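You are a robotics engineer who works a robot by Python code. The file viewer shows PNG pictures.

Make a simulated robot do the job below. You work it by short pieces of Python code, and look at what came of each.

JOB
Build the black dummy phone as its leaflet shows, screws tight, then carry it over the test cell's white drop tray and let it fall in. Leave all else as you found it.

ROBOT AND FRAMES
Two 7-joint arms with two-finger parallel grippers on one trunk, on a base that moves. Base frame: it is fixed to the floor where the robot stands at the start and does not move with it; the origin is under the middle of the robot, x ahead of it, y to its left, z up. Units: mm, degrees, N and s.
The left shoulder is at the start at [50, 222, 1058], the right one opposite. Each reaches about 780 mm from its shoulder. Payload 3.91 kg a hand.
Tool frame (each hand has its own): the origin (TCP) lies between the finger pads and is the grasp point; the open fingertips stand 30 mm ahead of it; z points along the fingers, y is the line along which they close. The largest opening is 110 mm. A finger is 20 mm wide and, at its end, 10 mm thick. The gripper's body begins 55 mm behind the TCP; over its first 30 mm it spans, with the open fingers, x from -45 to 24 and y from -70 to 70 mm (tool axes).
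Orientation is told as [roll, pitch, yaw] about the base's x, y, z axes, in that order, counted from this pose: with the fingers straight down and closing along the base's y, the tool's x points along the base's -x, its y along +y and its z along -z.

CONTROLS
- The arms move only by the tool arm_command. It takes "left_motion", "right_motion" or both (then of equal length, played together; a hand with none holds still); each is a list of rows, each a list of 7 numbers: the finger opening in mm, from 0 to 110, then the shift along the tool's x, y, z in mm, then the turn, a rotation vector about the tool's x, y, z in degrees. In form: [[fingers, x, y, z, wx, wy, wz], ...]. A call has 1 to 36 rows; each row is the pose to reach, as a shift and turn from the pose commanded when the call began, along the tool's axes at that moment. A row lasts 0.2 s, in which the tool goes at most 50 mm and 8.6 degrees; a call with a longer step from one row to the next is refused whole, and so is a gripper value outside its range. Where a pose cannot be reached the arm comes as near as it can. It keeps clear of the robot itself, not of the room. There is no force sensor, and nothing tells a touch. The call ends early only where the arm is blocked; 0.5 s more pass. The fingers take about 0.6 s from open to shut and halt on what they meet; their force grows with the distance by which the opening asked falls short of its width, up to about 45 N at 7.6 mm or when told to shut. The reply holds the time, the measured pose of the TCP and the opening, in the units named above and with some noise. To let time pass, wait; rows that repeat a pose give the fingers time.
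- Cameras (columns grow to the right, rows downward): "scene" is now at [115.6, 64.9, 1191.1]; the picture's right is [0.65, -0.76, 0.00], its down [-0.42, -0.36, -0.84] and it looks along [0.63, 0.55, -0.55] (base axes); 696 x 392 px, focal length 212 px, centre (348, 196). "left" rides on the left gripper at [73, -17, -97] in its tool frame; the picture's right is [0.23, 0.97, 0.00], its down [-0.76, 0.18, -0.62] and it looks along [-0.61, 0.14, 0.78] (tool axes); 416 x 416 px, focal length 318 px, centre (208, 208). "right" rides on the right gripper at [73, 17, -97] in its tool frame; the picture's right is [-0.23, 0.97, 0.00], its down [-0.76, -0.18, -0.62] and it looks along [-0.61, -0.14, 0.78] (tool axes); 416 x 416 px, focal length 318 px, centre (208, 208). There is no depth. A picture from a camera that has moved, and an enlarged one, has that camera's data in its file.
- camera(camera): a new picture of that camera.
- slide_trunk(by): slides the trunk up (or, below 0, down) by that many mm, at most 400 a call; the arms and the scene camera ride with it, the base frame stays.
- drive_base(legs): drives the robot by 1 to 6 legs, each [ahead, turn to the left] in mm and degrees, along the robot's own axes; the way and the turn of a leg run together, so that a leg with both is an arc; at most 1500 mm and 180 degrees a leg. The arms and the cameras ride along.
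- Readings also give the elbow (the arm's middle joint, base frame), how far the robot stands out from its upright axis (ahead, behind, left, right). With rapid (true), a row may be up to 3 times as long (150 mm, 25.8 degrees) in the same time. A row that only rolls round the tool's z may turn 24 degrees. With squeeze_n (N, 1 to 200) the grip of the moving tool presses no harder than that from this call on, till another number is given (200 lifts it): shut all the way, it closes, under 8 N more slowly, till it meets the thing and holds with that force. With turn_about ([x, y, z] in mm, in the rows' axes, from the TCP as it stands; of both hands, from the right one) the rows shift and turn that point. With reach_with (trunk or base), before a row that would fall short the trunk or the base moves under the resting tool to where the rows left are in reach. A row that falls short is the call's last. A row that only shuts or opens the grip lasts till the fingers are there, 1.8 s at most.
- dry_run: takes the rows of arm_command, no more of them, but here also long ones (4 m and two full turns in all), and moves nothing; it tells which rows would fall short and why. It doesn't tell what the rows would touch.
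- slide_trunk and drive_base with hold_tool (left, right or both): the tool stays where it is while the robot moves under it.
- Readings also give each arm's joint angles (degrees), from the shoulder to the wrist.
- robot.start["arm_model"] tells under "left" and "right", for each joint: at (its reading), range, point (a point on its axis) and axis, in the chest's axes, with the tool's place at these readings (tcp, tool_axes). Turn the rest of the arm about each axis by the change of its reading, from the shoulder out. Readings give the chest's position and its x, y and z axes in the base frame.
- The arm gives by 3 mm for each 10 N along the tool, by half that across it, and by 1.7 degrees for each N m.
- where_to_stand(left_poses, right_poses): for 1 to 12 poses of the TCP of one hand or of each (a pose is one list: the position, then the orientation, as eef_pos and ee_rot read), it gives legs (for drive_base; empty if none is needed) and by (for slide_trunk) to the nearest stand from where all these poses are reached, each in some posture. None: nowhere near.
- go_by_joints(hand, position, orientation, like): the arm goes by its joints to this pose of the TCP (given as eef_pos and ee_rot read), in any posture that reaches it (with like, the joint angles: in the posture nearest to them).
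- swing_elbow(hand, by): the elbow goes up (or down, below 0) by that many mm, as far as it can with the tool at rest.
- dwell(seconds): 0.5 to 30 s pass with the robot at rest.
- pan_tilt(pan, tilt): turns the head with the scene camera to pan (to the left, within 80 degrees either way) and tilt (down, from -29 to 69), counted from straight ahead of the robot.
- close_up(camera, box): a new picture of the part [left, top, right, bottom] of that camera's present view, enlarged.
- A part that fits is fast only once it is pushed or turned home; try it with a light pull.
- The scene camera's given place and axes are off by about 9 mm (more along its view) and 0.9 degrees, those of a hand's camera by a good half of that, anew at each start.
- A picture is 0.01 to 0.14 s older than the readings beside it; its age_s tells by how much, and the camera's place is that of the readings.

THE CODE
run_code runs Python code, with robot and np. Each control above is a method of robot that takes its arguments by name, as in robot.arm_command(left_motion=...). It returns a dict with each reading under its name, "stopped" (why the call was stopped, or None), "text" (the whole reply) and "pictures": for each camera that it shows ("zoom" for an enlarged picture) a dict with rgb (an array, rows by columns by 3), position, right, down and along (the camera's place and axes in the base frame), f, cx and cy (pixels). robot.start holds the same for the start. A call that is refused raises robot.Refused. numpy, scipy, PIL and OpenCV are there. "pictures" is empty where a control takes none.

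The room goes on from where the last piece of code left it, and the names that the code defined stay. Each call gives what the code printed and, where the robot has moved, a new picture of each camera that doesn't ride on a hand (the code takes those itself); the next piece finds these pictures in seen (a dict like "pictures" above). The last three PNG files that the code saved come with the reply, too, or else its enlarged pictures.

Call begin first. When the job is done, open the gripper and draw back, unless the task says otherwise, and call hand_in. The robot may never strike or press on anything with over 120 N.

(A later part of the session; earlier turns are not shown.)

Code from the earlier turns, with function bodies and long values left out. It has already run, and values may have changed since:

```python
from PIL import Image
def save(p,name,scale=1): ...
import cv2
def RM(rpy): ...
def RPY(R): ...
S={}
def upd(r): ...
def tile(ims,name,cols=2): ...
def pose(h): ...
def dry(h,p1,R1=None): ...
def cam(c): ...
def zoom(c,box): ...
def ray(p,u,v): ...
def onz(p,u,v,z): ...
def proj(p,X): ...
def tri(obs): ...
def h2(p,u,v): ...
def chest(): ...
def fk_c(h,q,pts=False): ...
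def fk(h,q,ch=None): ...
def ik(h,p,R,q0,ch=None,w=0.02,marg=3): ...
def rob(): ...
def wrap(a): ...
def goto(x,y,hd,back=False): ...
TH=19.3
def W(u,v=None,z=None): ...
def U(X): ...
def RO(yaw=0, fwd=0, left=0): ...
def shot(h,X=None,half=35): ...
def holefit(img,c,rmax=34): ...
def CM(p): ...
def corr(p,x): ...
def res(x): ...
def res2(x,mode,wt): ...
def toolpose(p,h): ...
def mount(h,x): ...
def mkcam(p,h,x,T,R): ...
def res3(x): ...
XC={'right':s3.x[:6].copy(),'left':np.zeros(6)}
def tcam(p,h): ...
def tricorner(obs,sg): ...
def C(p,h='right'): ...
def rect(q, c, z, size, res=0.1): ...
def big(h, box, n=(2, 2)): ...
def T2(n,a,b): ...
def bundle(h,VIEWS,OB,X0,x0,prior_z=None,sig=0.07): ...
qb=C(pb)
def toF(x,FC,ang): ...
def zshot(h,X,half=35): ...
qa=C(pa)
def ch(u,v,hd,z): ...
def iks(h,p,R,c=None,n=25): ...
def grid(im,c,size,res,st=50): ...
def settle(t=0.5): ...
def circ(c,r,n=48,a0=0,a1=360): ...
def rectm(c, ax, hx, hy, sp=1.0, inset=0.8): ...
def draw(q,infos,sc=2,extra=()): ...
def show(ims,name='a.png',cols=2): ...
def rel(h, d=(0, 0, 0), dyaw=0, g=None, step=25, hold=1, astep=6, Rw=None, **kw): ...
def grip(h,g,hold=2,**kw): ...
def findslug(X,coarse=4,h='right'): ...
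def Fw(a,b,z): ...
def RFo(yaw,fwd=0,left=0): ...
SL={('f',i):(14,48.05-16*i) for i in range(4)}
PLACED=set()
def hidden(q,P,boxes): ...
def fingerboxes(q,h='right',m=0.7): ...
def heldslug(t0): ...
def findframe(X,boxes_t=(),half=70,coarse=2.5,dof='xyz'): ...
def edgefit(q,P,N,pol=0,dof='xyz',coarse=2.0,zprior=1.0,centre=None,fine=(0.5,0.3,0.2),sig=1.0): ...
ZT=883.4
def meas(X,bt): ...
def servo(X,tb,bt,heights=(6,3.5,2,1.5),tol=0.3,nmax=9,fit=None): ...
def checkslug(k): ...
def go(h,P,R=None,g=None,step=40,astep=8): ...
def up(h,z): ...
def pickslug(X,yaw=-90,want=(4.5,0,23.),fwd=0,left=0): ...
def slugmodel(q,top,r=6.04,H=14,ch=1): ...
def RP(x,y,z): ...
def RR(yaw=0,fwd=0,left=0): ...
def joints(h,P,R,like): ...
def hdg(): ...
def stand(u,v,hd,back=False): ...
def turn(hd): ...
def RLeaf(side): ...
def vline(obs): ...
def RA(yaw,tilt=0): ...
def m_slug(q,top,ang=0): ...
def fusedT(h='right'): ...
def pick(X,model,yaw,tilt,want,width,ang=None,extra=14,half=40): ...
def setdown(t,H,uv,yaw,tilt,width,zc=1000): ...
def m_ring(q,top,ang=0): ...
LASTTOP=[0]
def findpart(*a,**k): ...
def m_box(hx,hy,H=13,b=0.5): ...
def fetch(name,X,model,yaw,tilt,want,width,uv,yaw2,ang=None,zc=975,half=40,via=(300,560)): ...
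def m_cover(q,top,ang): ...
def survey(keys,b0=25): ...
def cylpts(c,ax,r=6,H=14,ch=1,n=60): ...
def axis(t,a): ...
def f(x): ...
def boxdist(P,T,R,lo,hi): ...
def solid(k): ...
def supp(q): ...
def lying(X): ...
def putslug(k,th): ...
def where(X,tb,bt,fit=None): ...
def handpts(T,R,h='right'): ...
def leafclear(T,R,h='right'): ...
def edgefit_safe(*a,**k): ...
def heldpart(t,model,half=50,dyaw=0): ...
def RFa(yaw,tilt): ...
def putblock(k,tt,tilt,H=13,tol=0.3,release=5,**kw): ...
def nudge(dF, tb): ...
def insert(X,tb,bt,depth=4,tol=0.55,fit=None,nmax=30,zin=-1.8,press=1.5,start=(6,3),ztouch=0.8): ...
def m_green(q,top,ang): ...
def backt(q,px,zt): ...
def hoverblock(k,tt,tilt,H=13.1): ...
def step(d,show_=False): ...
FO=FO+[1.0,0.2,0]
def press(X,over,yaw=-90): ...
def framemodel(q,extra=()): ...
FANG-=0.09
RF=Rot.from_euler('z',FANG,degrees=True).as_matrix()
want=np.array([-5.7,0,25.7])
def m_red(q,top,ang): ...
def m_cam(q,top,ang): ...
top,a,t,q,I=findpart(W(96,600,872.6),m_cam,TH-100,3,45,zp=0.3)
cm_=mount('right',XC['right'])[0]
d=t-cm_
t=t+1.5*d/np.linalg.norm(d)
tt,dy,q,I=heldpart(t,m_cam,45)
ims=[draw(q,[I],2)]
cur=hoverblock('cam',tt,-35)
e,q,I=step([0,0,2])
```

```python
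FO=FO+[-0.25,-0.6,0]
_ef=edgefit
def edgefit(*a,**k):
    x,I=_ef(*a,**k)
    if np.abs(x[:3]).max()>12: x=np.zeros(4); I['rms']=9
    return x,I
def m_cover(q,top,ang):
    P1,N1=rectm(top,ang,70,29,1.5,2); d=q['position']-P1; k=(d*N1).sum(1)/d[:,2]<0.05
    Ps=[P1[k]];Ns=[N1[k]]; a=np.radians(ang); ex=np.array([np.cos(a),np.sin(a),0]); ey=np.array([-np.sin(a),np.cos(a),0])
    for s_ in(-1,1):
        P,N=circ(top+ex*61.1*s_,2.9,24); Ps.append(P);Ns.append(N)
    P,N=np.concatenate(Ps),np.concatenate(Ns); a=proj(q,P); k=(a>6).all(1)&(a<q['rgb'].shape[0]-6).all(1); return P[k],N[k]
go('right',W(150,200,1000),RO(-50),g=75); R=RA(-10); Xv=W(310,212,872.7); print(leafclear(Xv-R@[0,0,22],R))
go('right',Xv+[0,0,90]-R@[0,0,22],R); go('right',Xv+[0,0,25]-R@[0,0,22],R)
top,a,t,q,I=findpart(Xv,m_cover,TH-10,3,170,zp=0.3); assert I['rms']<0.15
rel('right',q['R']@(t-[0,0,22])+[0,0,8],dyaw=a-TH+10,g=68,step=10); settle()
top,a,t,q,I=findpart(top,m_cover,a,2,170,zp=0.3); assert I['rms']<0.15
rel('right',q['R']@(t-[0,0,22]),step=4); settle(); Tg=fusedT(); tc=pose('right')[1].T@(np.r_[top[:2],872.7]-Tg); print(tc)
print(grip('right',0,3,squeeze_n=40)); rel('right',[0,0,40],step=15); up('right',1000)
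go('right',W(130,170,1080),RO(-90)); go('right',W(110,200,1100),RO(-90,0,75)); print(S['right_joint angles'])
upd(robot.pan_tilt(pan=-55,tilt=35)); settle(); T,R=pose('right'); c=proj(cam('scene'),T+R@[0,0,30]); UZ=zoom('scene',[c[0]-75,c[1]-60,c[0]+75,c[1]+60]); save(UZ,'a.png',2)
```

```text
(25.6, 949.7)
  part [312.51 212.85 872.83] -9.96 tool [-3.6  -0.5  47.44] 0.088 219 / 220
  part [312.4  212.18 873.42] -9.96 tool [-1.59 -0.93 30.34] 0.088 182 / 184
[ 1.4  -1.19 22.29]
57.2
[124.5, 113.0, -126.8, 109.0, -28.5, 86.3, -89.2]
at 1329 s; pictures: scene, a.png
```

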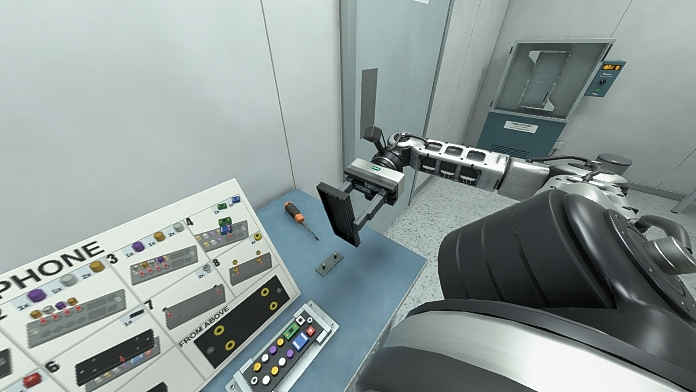

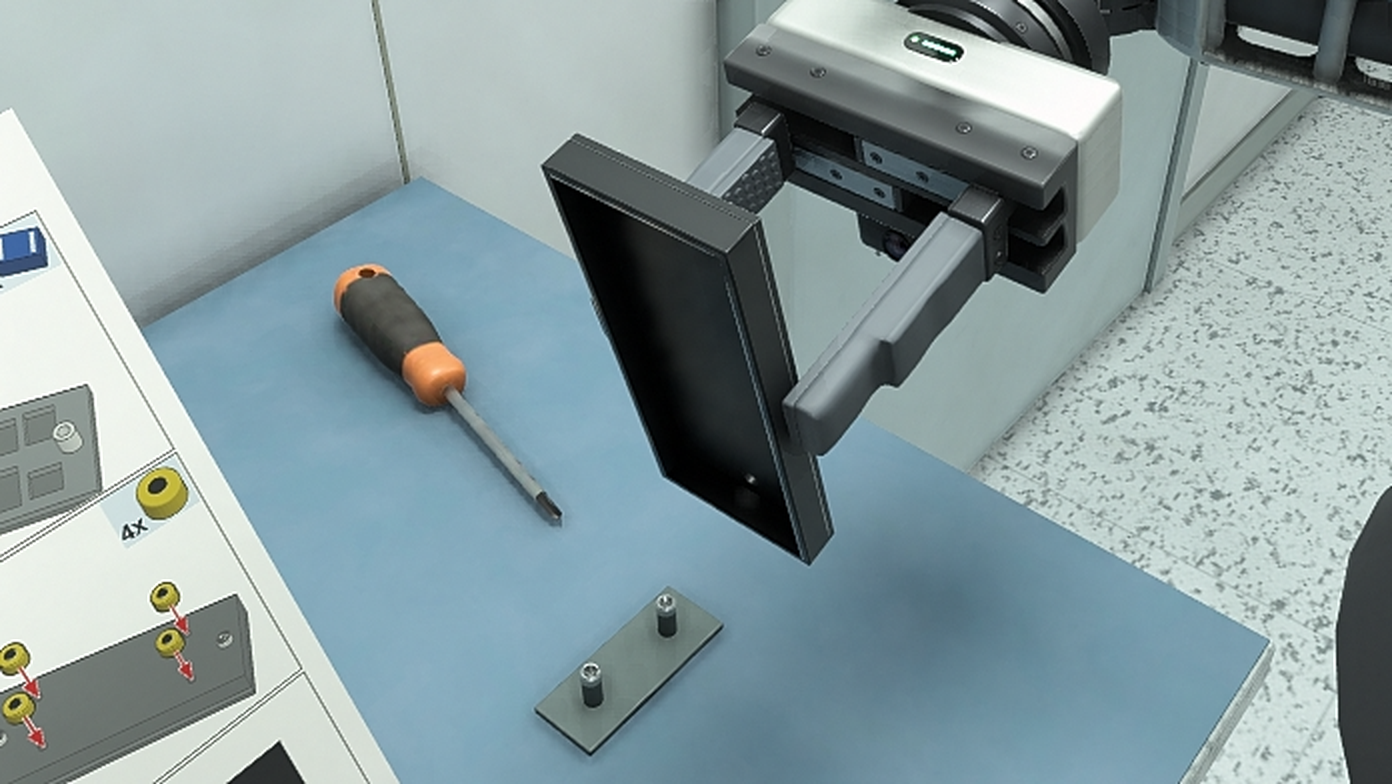

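```python
go('right',W(110,200,1080),RO(-90)); upd(robot.pan_tilt(pan=-10,tilt=58))
ZP=863.5
pc=[(onz(qb,229,265,ZP)-FO)@RF,(onz(qb,956,88,ZP)-FO)@RF,(onz(qa,213,524,ZP)-FO)@RF,(onz(qa,872,378,ZP)-FO)@RF]; print(np.array(pc))
NC=np.mean(pc,0); NH=[(pc[1][0]+pc[3][0]-pc[0][0]-pc[2][0])/4,(pc[0][1]+pc[1][1]-pc[2][1]-pc[3][1])/4]; print(NC,NH)
NEST={'c':Fw(NC[0],NC[1],ZP),'ang':FANG}
def nestmodel(q,extra=()):
    P,N=rectm(NEST['c'],NEST['ang'],NH[0],NH[1],1.5,2); d=P-q['position']; d/=np.linalg.norm(d,axis=1)[:,None]; k=(d*N).sum(1)>0.02
    B=fingerboxes(q)+list(extra)+[(NEST['c']+[0,0,8],RF,(41,81,8))]; a=proj(q,P); H,Wd=q['rgb'].shape[:2]
    k&=~hidden(q,P,B)&(a[:,0]>8)&(a[:,1]>8)&(a[:,0]<Wd-8)&(a[:,1]<H-8); return P[k],N[k],np.zeros(k.sum())
def full(): return C(big('right',[0,0,416,277.33],(3,2)))
go('right',Fw(-50,0,975),RFo(-90)); q=full()
ang=np.degrees(np.arctan2(-q['R'][0,1],q['R'][1,1])); top=q['T']+q['R']@[tc[0],0,tc[2]]
def m_cover2(q,top,ang):
    P1,N1=rectm(top,ang,70,29,1.0,2); a=np.radians(ang); ex=np.array([np.cos(a),np.sin(a),0]); P,N=circ(top+ex*61.1,2.9,24); P,N=np.r_[P1,P],np.r_[N1,N]
    a=proj(q,P); k=~hidden(q,P,fingerboxes(q))&(a>6).all(1)&(a[:,0]<q['rgb'].shape[1]-6)&(a[:,1]<q['rgb'].shape[0]-6); return P[k],N[k]
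P,N=m_cover2(q,top,ang); x,Ic=edgefit(q,P,N,dof='xyzw',coarse=2,zprior=1,centre=top); tcv=q['R'].T@(top+x[:3]-q['T']); print('cover in hand',tcv,x[3],Ic['rms'],Ic['n'],Ic['of'])
ex=[(q['T']+q['R']@(tcv+[0,0,6.5]),q['R'],(71,30,7.5))]
P,N,pl=framemodel(q,ex); xf,If=edgefit(q,P,N,pl,dof='xyzw',coarse=2.5,zprior=1,centre=Fw(0,0,ZT),fine=(0.5,0.35,0.3)); print('frame',xf,If['rms'],If['n'],If['of'])
P,N,pl=nestmodel(q,ex); xn,In=edgefit(q,P,N,pl,dof='xyzw',coarse=2.5,zprior=1,centre=Fw(0,0,ZT),fine=(0.5,0.35,0.3)); print('nest',xn,In['rms'],In['n'],In['of'])
show([draw(q,[Ic,If,In],1.3)])
```

```text
[[-44.08  99.89 863.5 ]
 [ 45.16  99.84 863.5 ]
 [-43.96 -98.33 863.5 ]
 [ 44.72 -98.64 863.5 ]]
[  0.46   0.69 863.5 ] [np.float64(44.48067257385346), np.float64(99.17481603720601)]
!! off by 149.2 [  96.17  265.85 1043.1 ] [106.9, 82.4, -105.1, 143.7, -86.9, 89.4, -25.0]
cover in hand [ 1.91 -0.05 21.93] 0.06637715598903488 0.049 181 181
code38:6: RuntimeWarning: Mean of empty slice.
  pxmm=q['f']/((P.mean(0)-q['position'])@q['along']); H,Wd=img.shape[:2]
numpy/_core/_methods.py:136: RuntimeWarning: invalid value encountered in divide
  ret = um.true_divide(
Traceback (most recent call last):
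  File "code115", line 19, in <module>
    P,N,pl=framemodel(q,ex); xf,If=edgefit(q,P,N,pl,dof='xyzw',coarse=2.5,zprior=1,centre=Fw(0,0,ZT),fine=(0.5,0.35,0.3)); print('frame',xf,If['rms'],If['n'],If['of'])
                                   ~~~~~~~^^^^^^^^^^^^^^^^^^^^^^^^^^^^^^^^^^^^^^^^^^^^^^^^^^^^^^^^^^^^^^^^^^^^^^^^^^^^^^^
  File "code114", line 5, in edgefit
    x,I=_ef(*a,**k)
        ~~~^^^^^^^^
  File "code38", line 19, in edgefit
    a,n=model(np.r_[0,0,0,yw]); st=max(1.5,0.12*pxmm); g=np.arange(-coarse*pxmm,coarse*pxmm+.1,st); sh=np.stack(np.meshgrid(g,g),-1).reshape(-1,2)
                                                         ~~~~~~~~~^^^^^^^^^^^^^^^^^^^^^^^^^^^^^^^^
ValueError: arange: cannot compute length
at 1335 s; pictures: scene, 3204_zoom.png, 3205_zoom.png, 3206_zoom.png
```

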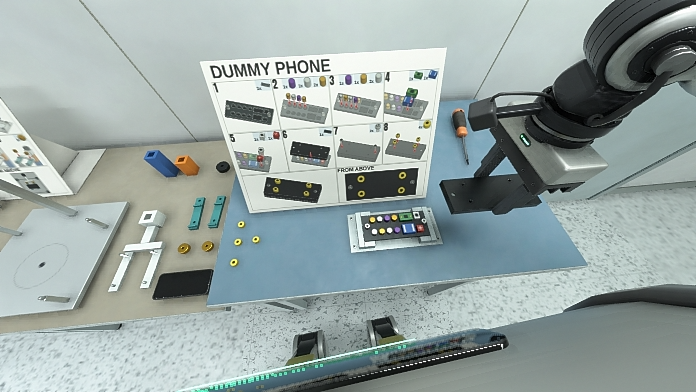

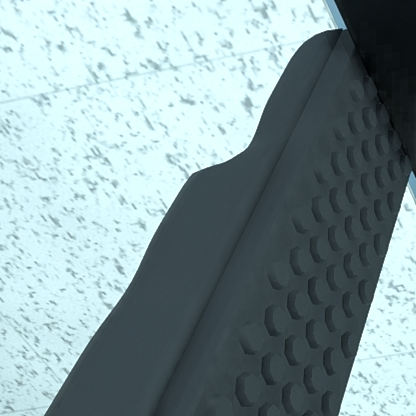

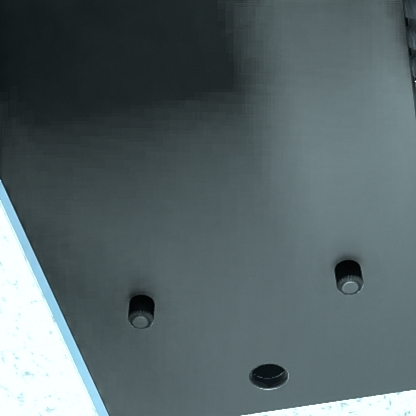

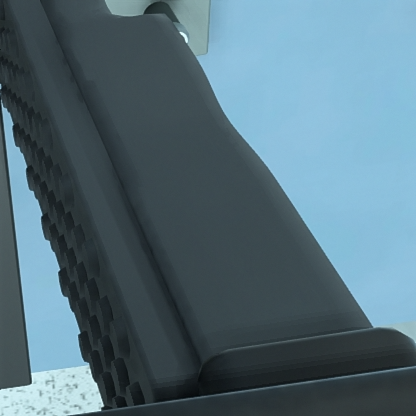

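```python
upd(robot.drive_base(legs=[[-70,0]])); settle(); print(U(S['chest position']),hdg())
go('right',Fw(-55,0,975),RFo(-90)); q=full()
ang=np.degrees(np.arctan2(-q['R'][0,1],q['R'][1,1])); top=q['T']+q['R']@tcv
P,N=m_cover2(q,top,ang); x,Ic=edgefit(q,P,N,dof='xyzw',coarse=2,zprior=1,centre=top); tcv=q['R'].T@(top+x[:3]-q['T']); cyaw=x[3]; print('cover in hand',tcv,x[3],Ic['rms'],Ic['n'],Ic['of'])
ex=[(q['T']+q['R']@(tcv+[0,0,6.5]),q['R'],(71,30,7.5))]
P,N,pl=framemodel(q,ex); xf,If=edgefit(q,P,N,pl,dof='xyzw',coarse=2.5,zprior=1,centre=Fw(0,0,ZT),fine=(0.5,0.35,0.3)); print('frame',xf,If['rms'],If['n'],If['of'])
P,N,pl=nestmodel(q,ex); xn,In=edgefit(q,P,N,pl,dof='xyzw',coarse=2.5,zprior=1,centre=Fw(0,0,ZT),fine=(0.5,0.35,0.3)); print('nest',xn,In['rms'],In['n'],In['of'])
show([draw(q,[Ic,If,In],1.3)])
```

```text
[-252.42  516.66 1224.  ] 3.5984105320486357
cover in hand [ 1.58 -0.05 22.16] 0.041006651834709106 0.047 173 182
frame [ 1.45 -0.81 -4.02 -0.04] 0.049 102 152
Traceback (most recent call last):
  File "code116", line 8, in <module>
    P,N,pl=nestmodel(q,ex); xn,In=edgefit(q,P,N,pl,dof='xyzw',coarse=2.5,zprior=1,centre=Fw(0,0,ZT),fine=(0.5,0.35,0.3)); print('nest',xn,In['rms'],In['n'],In['of'])
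                                  ~~~~~~~^^^^^^^^^^^^^^^^^^^^^^^^^^^^^^^^^^^^^^^^^^^^^^^^^^^^^^^^^^^^^^^^^^^^^^^^^^^^^^^
  File "code114", line 5, in edgefit
    x,I=_ef(*a,**k)
        ~~~^^^^^^^^
  File "code38", line 19, in edgefit
    a,n=model(np.r_[0,0,0,yw]); st=max(1.5,0.12*pxmm); g=np.arange(-coarse*pxmm,coarse*pxmm+.1,st); sh=np.stack(np.meshgrid(g,g),-1).reshape(-1,2)
                                                         ~~~~~~~~~^^^^^^^^^^^^^^^^^^^^^^^^^^^^^^^^
ValueError: arange: cannot compute length
at 1339 s; pictures: scene, 3215_zoom.png, 3216_zoom.png, 3217_zoom.png
```

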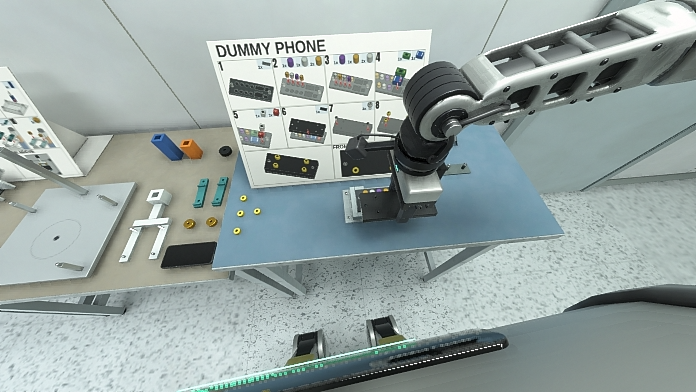

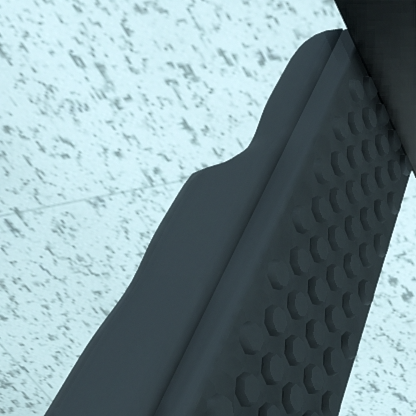

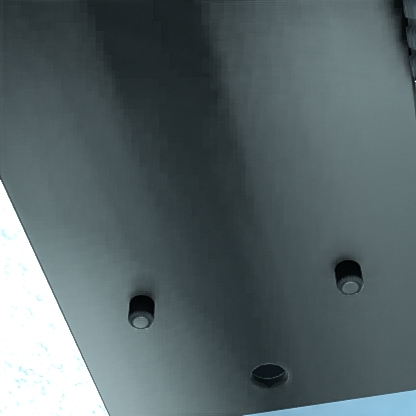

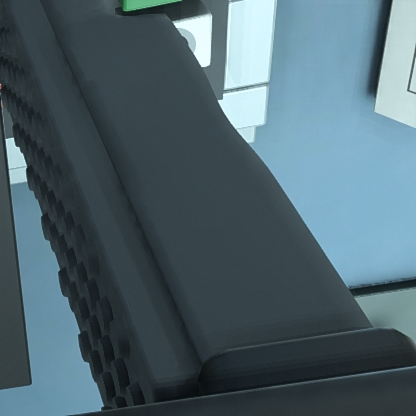

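```python
q_off=q; R=RFo(-90); tbv=tcv+[0,0,13]
go('right',Fw(0,0,ZT+45)-R@tbv,R); go('right',Fw(0,0,ZT+17)-R@tbv,R,step=10); q=full()
P,N=rectm(NEST['c'],NEST['ang'],NH[0],NH[1],2,2)
show([draw(q_off,[If],1),draw(q,[],1,[P])],cols=1)
```

```text
at 1342 s; pictures: scene, a.png
```

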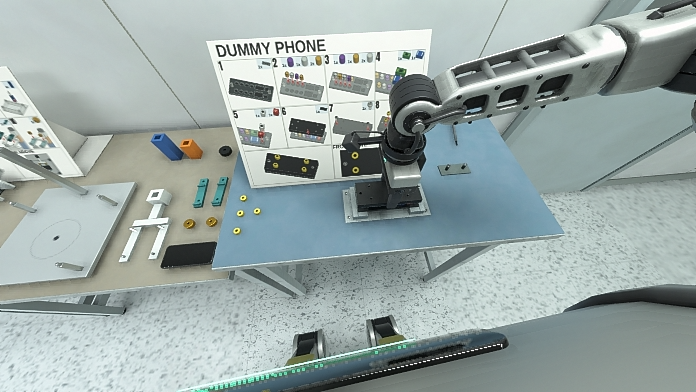

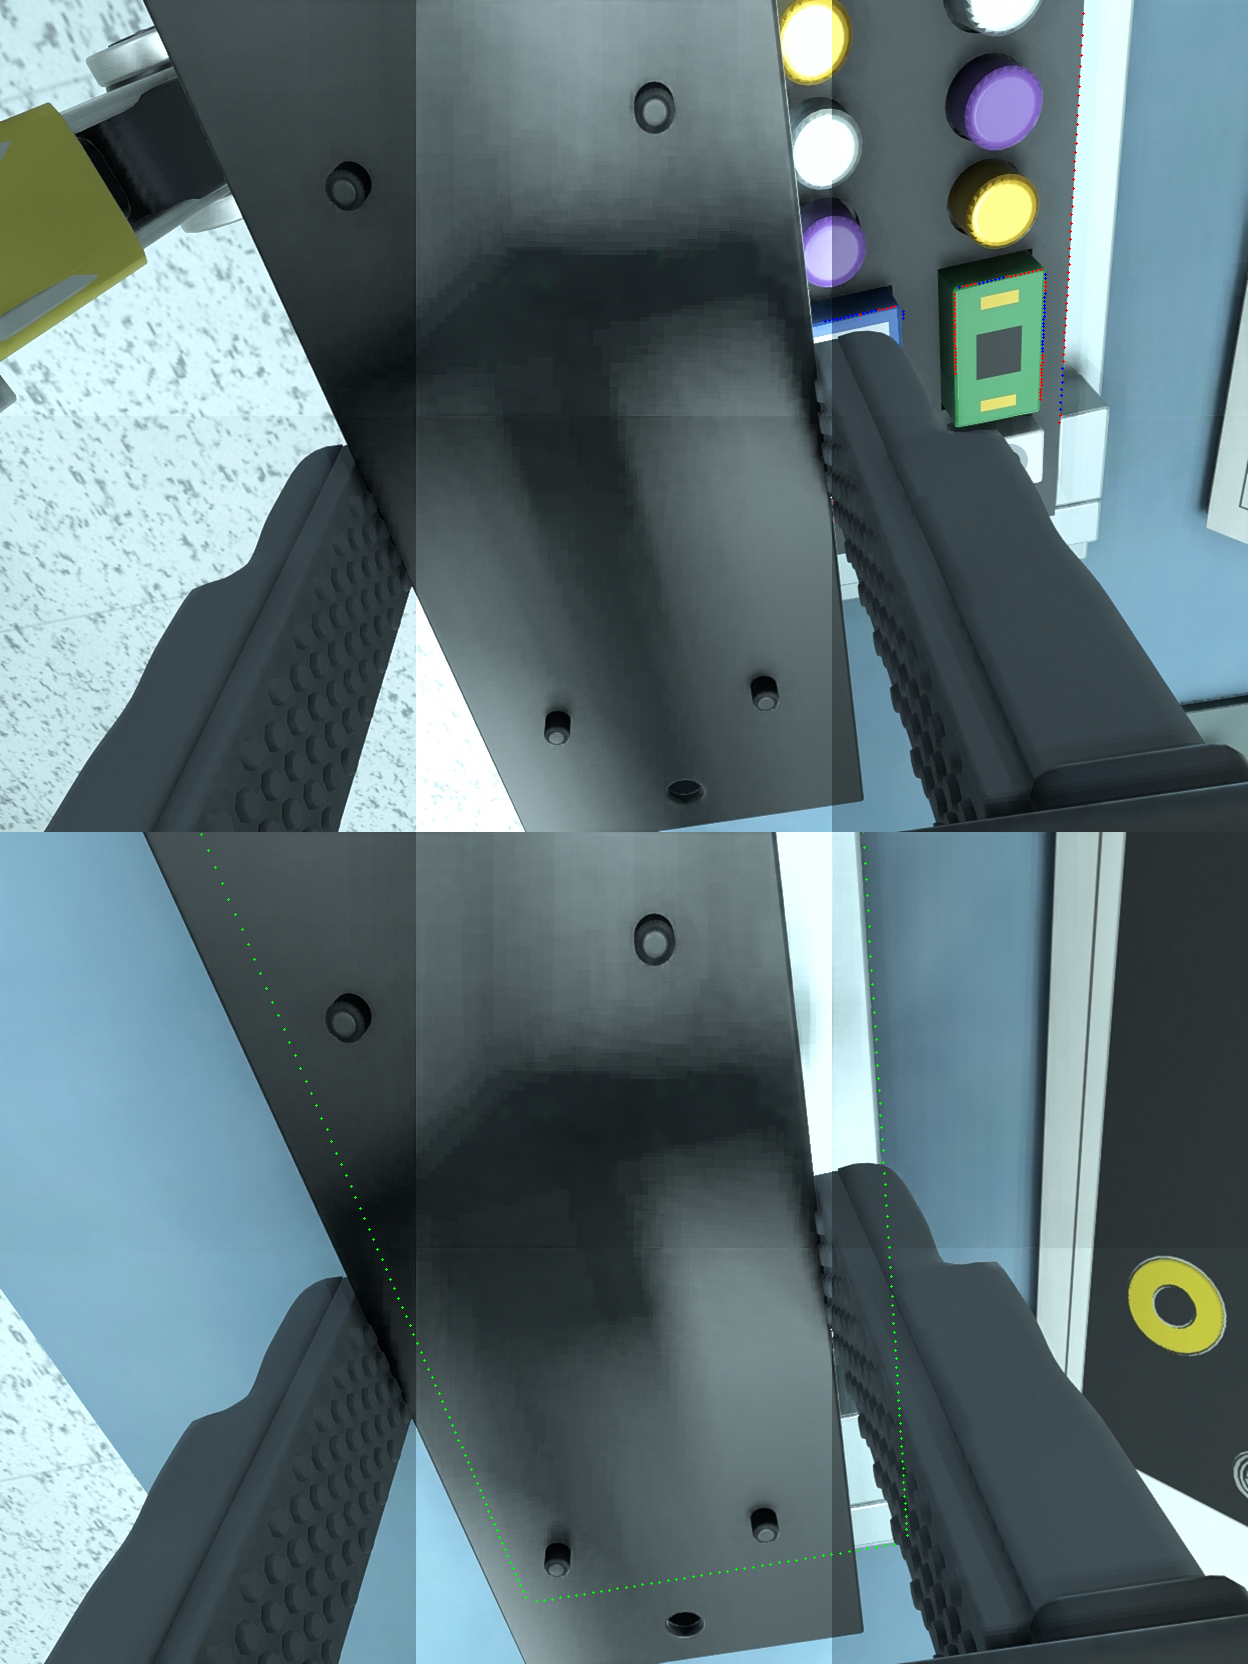

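```python
def nestmodel(q,extra=()):
    P,N=rectm(NEST['c'],NEST['ang'],NH[0],NH[1],0.8,2); d=P-q['position']; d/=np.linalg.norm(d,axis=1)[:,None]; k=(d*N).sum(1)>0.02
    B=fingerboxes(q)+list(extra)+[(NEST['c']+RF@[0,-65,7],RF,(41,16,7.5))]; a=proj(q,P); H,Wd=q['rgb'].shape[:2]
    k&=~hidden(q,P,B)&(a[:,0]>8)&(a[:,1]>8)&(a[:,0]<Wd-8)&(a[:,1]<H-8); return P[k],N[k],np.zeros(k.sum())
def wherec():
    q=C(big('right',[208,0,346.67,277.33],(1,2))); ex=[(q['T']+q['R']@(tcv+[0,0,6.5]),q['R'],(70.5,29.5,7))]
    P,N,pl=nestmodel(q,ex); X=Fw(0,0,ZT); x,I=edgefit(q,P,N,pl,dof='xy',coarse=2.5,centre=X,fine=(0.6,0.4,0.3))
    e=(q['T']+q['R']@tbv-X)@RF; print('raw',e,'corr',e-x[:3]@RF,I['rms'],I['n'],I['of'],'rot',(RPY(q['R'])-RPY(RFo(-90))).round(2)); return e-x[:3]@RF,q,I
e,q,I=wherec()
for hgt in (13,11):
    rel('right',RF@np.r_[-e[:2]*0.8,hgt-e[2]],step=3); settle(); e,q,I=wherec()
c=proj(cam('scene'),Fw(0,0,ZT+10)); hz=zoom('scene',[c[0]-58,c[1]-33,c[0]+58,c[1]+33])
show([draw(q,[I],1),cv2.resize(hz['rgb'],None,fx=1.8,fy=1.8,interpolation=cv2.INTER_CUBIC)])
```

```text
raw [-1.17  1.96 16.36] corr [-0.63  1.26 16.36] 0.02 59 62 rot [0.21 0.08 0.05]
raw [ 0.92 -0.21 13.11] corr [ 0.95 -0.5  13.11] 0.023 61 61 rot [0.23 0.07 0.02]
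raw [-1.15  1.67 11.77] corr [-0.71  1.39 11.77] 0.023 59 61 rot [0.26 0.06 0.02]
at 1344 s; pictures: scene
```

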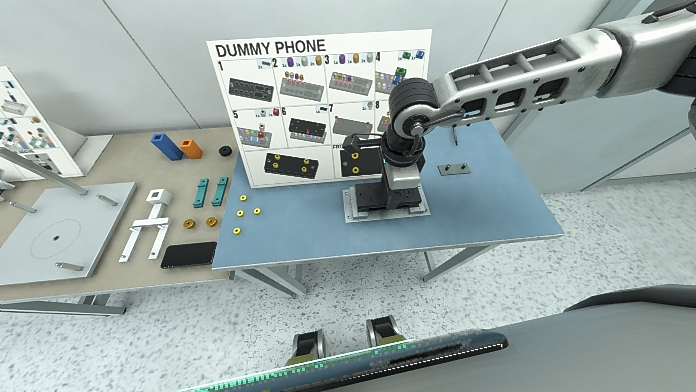

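```python
for i in range(4):
    if np.abs(e[:2]).max()<0.6: break
    rel('right',RF@np.r_[-e[:2]*0.45*(np.abs(e[:2])>0.4),0],step=3); settle(); e,q,I=wherec()
for i in range(6):
    rel('right',RF@np.r_[-e[:2]*0.25,-2],step=3); settle(); z0=e[2]; e,q,I=wherec()
    if e[2]<1.0: break
    if i>0 and e[2]>8.8: print('held up'); break
c=proj(cam('scene'),Fw(0,0,ZT+10)); hz=zoom('scene',[c[0]-58,c[1]-33,c[0]+58,c[1]+33])
show([draw(q,[I],1)],'b.png'); save(hz,'a.png',2)
```

```text
raw [-0.6  -0.42 11.72] corr [-0.17  0.36 11.72] 0.016 60 60 rot [0.21 0.06 0.02]
raw [-0.6   0.63  8.84] corr [-0.08 -0.13  8.84] 0.018 61 61 rot [0.21 0.03 0.04]
raw [-0.88  0.38  6.88] corr [-0.12  0.31  6.88] 0.012 59 59 rot [0.23 0.04 0.01]
raw [-0.49 -0.36  5.28] corr [-0.25  1.26  5.28] 0.011 60 60 rot [0.26 0.04 0.04]
raw [-1.29 -0.46  2.87] corr [-0.91  0.05  2.87] 0.017 61 61 rot [0.24 0.05 0.03]
raw [-0.38 -0.42  0.93] corr [-0.38 -0.42  0.93] 9 0 50 rot [0.19 0.05 0.06]
at 1350 s; pictures: scene, b.png, a.png
```

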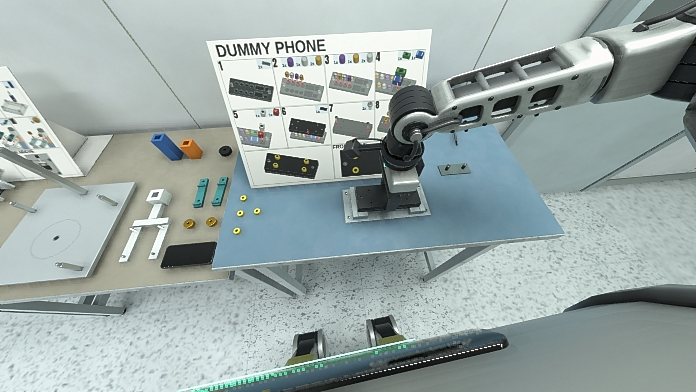

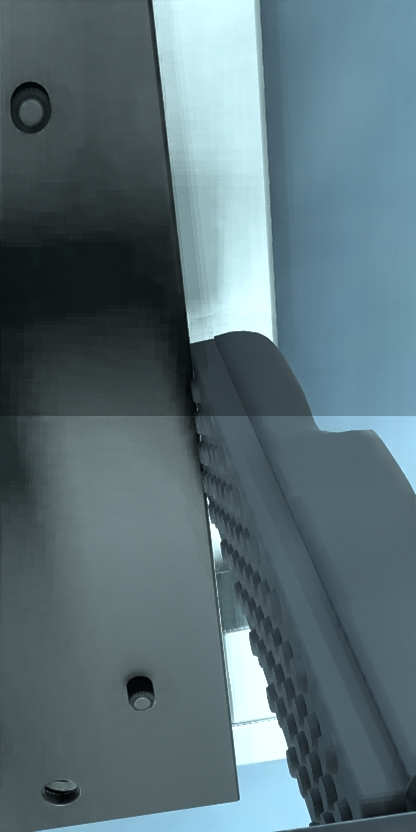

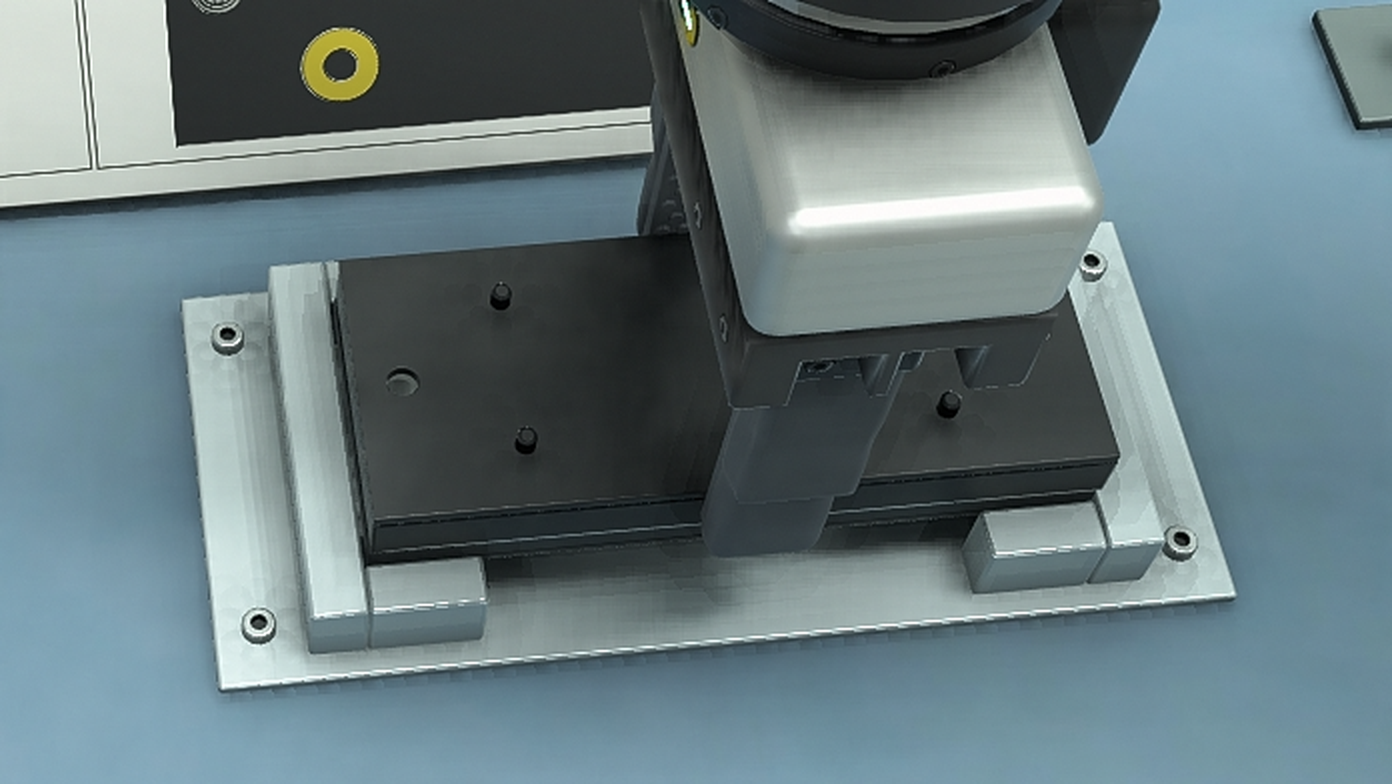

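```python
for dz in(-2,-3,-2,6):
    rel('right',RF@[0.1,0,dz],step=1.5); settle(); e,q,I=wherec()
grip('right',72,4); rel('right',[0,0,35],step=10); settle(); ims=[]
def lookdown(X,z=985,half=35,g=None):
    R=RFo(-90,0,28); cm_=mount('right',XC['right'])[0]; P=np.array(X,float)-R@cm_; P[2]=z
    go('right',P,R,g=g); return C(zshot('right',X,half))
for b in(61.08,-61.08):
    q=lookdown(Fw(0,b,ZT+13),960,30); ims.append(draw(q,[],2,[circ(Fw(0,b,ZT+13),2.9,24)[0]])); print(U(q['position'])-U(Fw(0,b,ZT+13)))
show(ims)
```

```text
raw [-0.67 -0.43 -0.16] corr [-0.67 -0.43 -0.16] 9 0 50 rot [ 0.21 -0.21 -0.05]
raw [-0.64 -0.44 -0.21] corr [-0.64 -0.44 -0.21] 9 0 50 rot [ 0.21 -0.21 -0.06]
raw [-0.66 -0.37 -0.26] corr [-0.66 -0.37 -0.26] 9 0 50 rot [ 0.22 -0.21 -0.07]
raw [ 0.69 -0.44 -0.02] corr [ 0.69 -0.44 -0.02] 9 0 50 rot [ 0.21  0.06 -0.01]
[  2.42   1.62 169.1 ]
[  1.51  -0.9  165.49]
at 1362 s; pictures: scene, a.png
```

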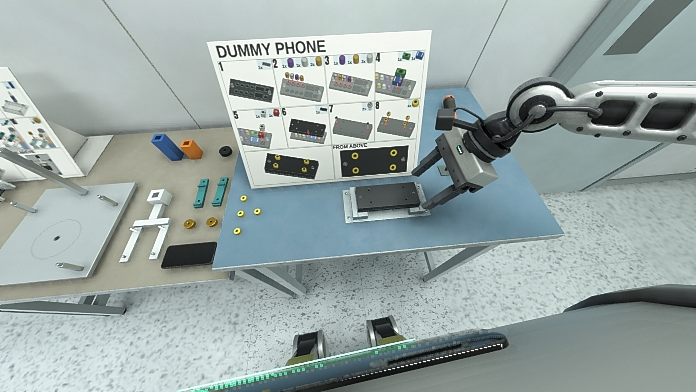

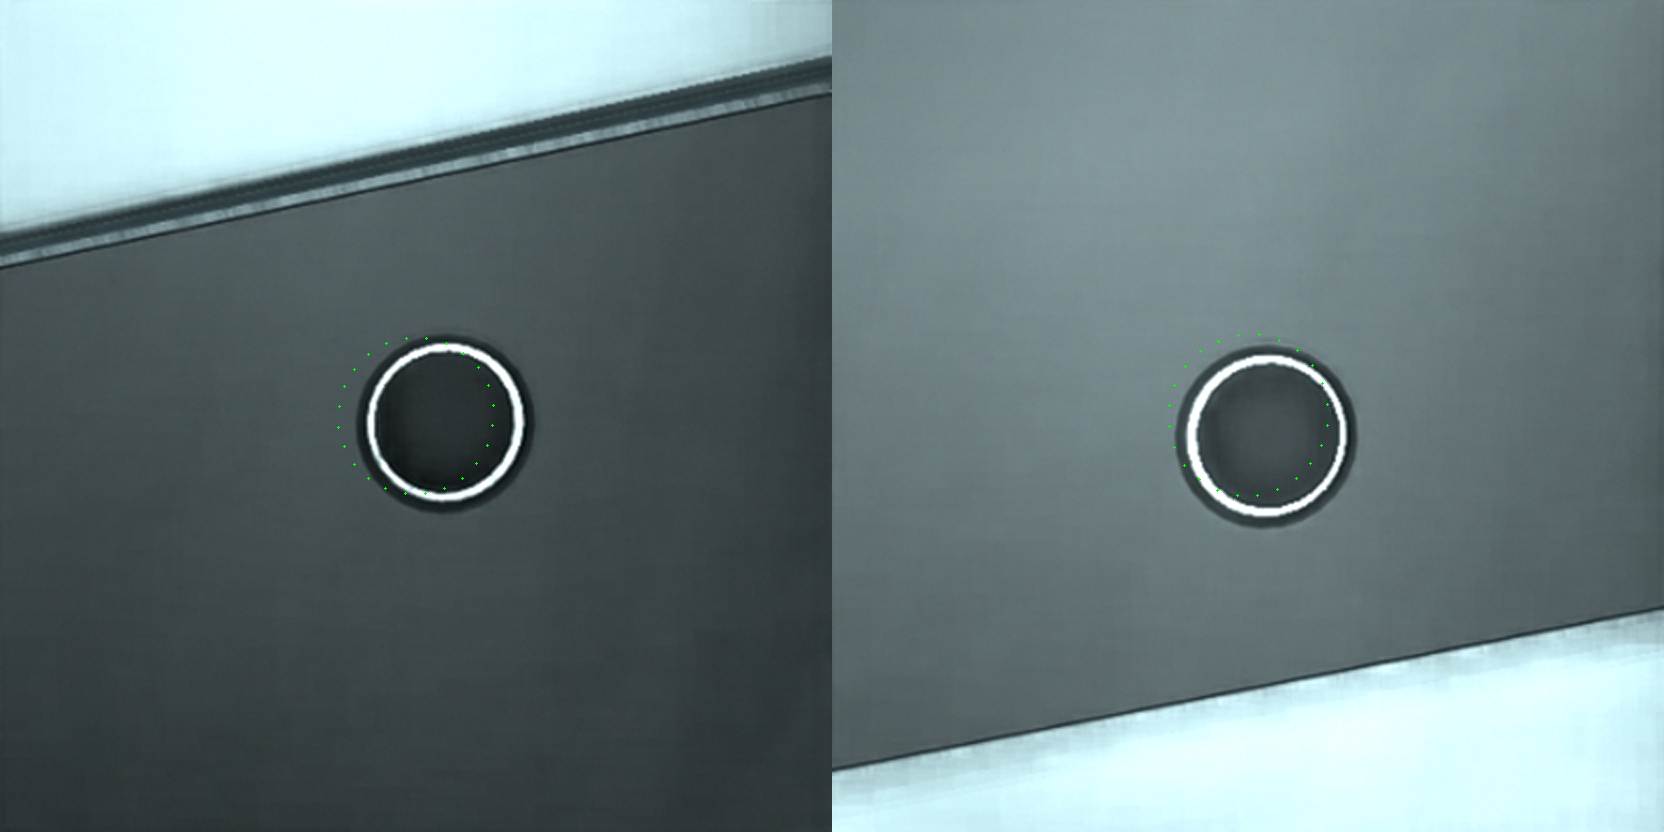

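```python
HL=[]
ims=[]
SC=[W(188.9,214.9,882.2),W(188.1,171.1,882.2)]
q=lookdown(SC[0],960,30,g=40); SV=[q]; ims.append(q['rgb'])
R=RO(-90); go('right',SC[0]+[0,0,25]-R@[0,0,27],R); q=C(zshot('right',SC[0]-[0,0,6],35)); SV.append(q); ims.append(q['rgb'])
R=RA(-90,30); go('right',SC[0]+[0,0,25]-R@[0,0,27],R); q=C(zshot('right',SC[0]-[0,0,6],35)); SV.append(q); ims.append(q['rgb'])
show([cv2.resize(i,None,fx=1.5,fy=1.5,interpolation=cv2.INTER_CUBIC) for i in ims],cols=3)
```

```text
at 1368 s; pictures: scene, a.png
```

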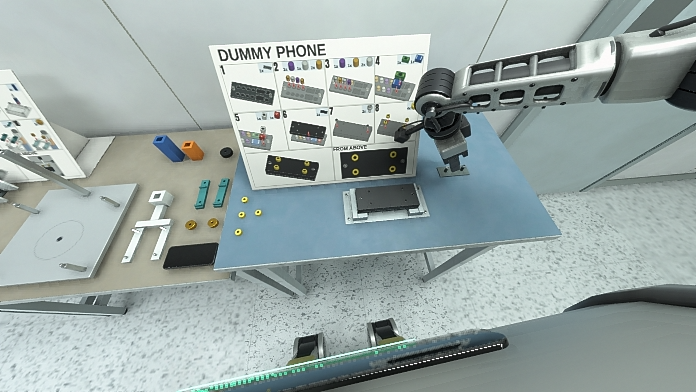

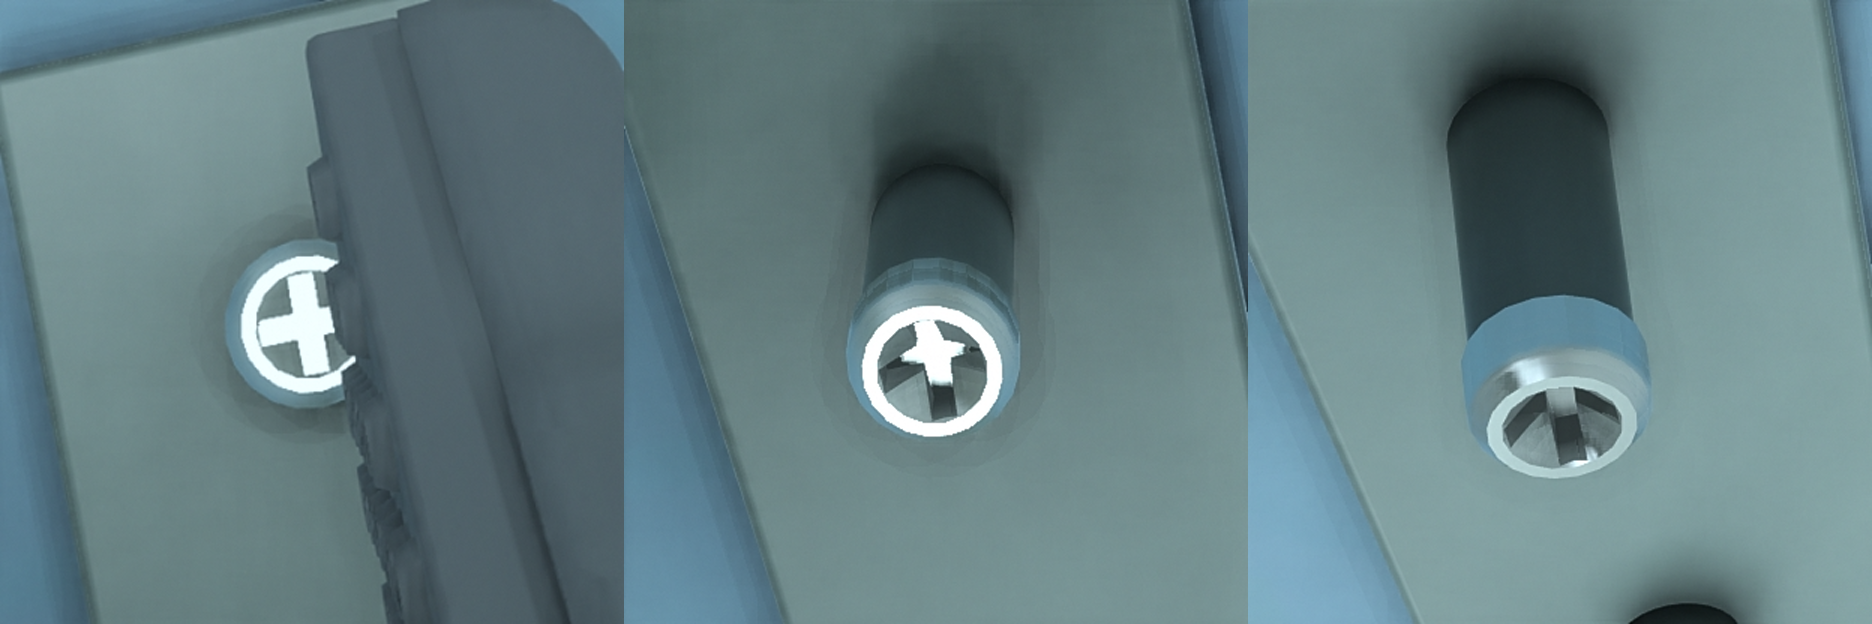

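```python
X,e=tri([(SV[0],305/1.5,323/1.5),(SV[1],308/1.5,371/1.5),(SV[2],314/1.5,427/1.5)]); print(U(X),e); ST=X
def rad(q,c,px,z): return np.linalg.norm((onz(q,px[0]/1.5,px[1]/1.5,z)-onz(q,c[0]/1.5,c[1]/1.5,z))[:2])
print('ring outer',rad(SV[1],(308,371),(378,371),X[2]),'inner',rad(SV[1],(308,371),(363,371),X[2]),'head',rad(SV[1],(310,355),(396,355),X[2]-2))
q=SV[2]; c=onz(q,314/1.5,427/1.5,X[2]); dcam=q['position']-c; dcam[2]=0; dcam/=np.linalg.norm(dcam)
for dz in(1.5,2,4.5,5,5.5,18,18.5,19): print(dz,proj(q,c+dcam*4.6-[0,0,dz])*1.5)
```

```text
[188.49 214.45 882.57] [0.08, 0.31, 0.23]
ring outer 3.634444004635466 inner 2.8556919202084385 head 4.513175814438635
1.5 [303.06 335.34]
2 [302.05 326.86]
4.5 [297.04 284.86]
5 [296.04 276.53]
5.5 [295.05 268.22]
18 [271.14  67.89]
18.5 [270.22  60.16]
19 [269.3   52.45]
at 1368 s; pictures: none, as the robot has not moved
```

```python
ZC=ZT+13
up('right',990); go('right',Fw(-12,8,1000),RFo(-90,0,28),g=100); c=proj(C(shot('right')),Fw(0,0,ZC)); print(c)
v1=C(big('right',[c[0]-72,0,c[0]+72,288],(2,4)))
go('right',Fw(-25,0,985),RFo(0,0,0)); v2=C(big('right',[0,0,416,277.33],(3,2)))
def covermodel0(q):
    P1,N1=rectm(Fw(0,0,ZC),FANG,29,70,1.5,2); d=q['position']-P1; k=(d*N1).sum(1)/d[:,2]<0.02; Ps=[P1[k]];Ns=[N1[k]]
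    for b in(61.08,-61.08):
        P,N=circ(Fw(0,b,ZC),3.3,24); Ps.append(P);Ns.append(N)
    return np.concatenate(Ps),np.concatenate(Ns)
ims=[]
for q in(v1,v2):
    P,N=covermodel0(q); x,I=edgefit(q,P,N,dof='xyzw',coarse=2.5,zprior=1,centre=Fw(0,0,ZC)); print(x,I['rms'],I['n'],I['of']); q['position']=q['position']-x[:3]; ims.append(I)
PG=[np.concatenate([circ(Fw(a,b,ZC+4),1.2,12)[0] for a in(-16,16) for b in(-40,40)])]
Image.fromarray(draw(v1,ims[:1],1,PG)).save('a.png'); Image.fromarray(draw(v2,ims[1:],1.3,PG)).save('b.png')
```

```text
[237.84 183.65]
[ 1.21  0.15 -0.06 -0.05] 0.04 285 304
[ 0.7   0.07  0.36 -0.  ] 0.013 199 213
at 1375 s; pictures: scene, a.png, b.png
```

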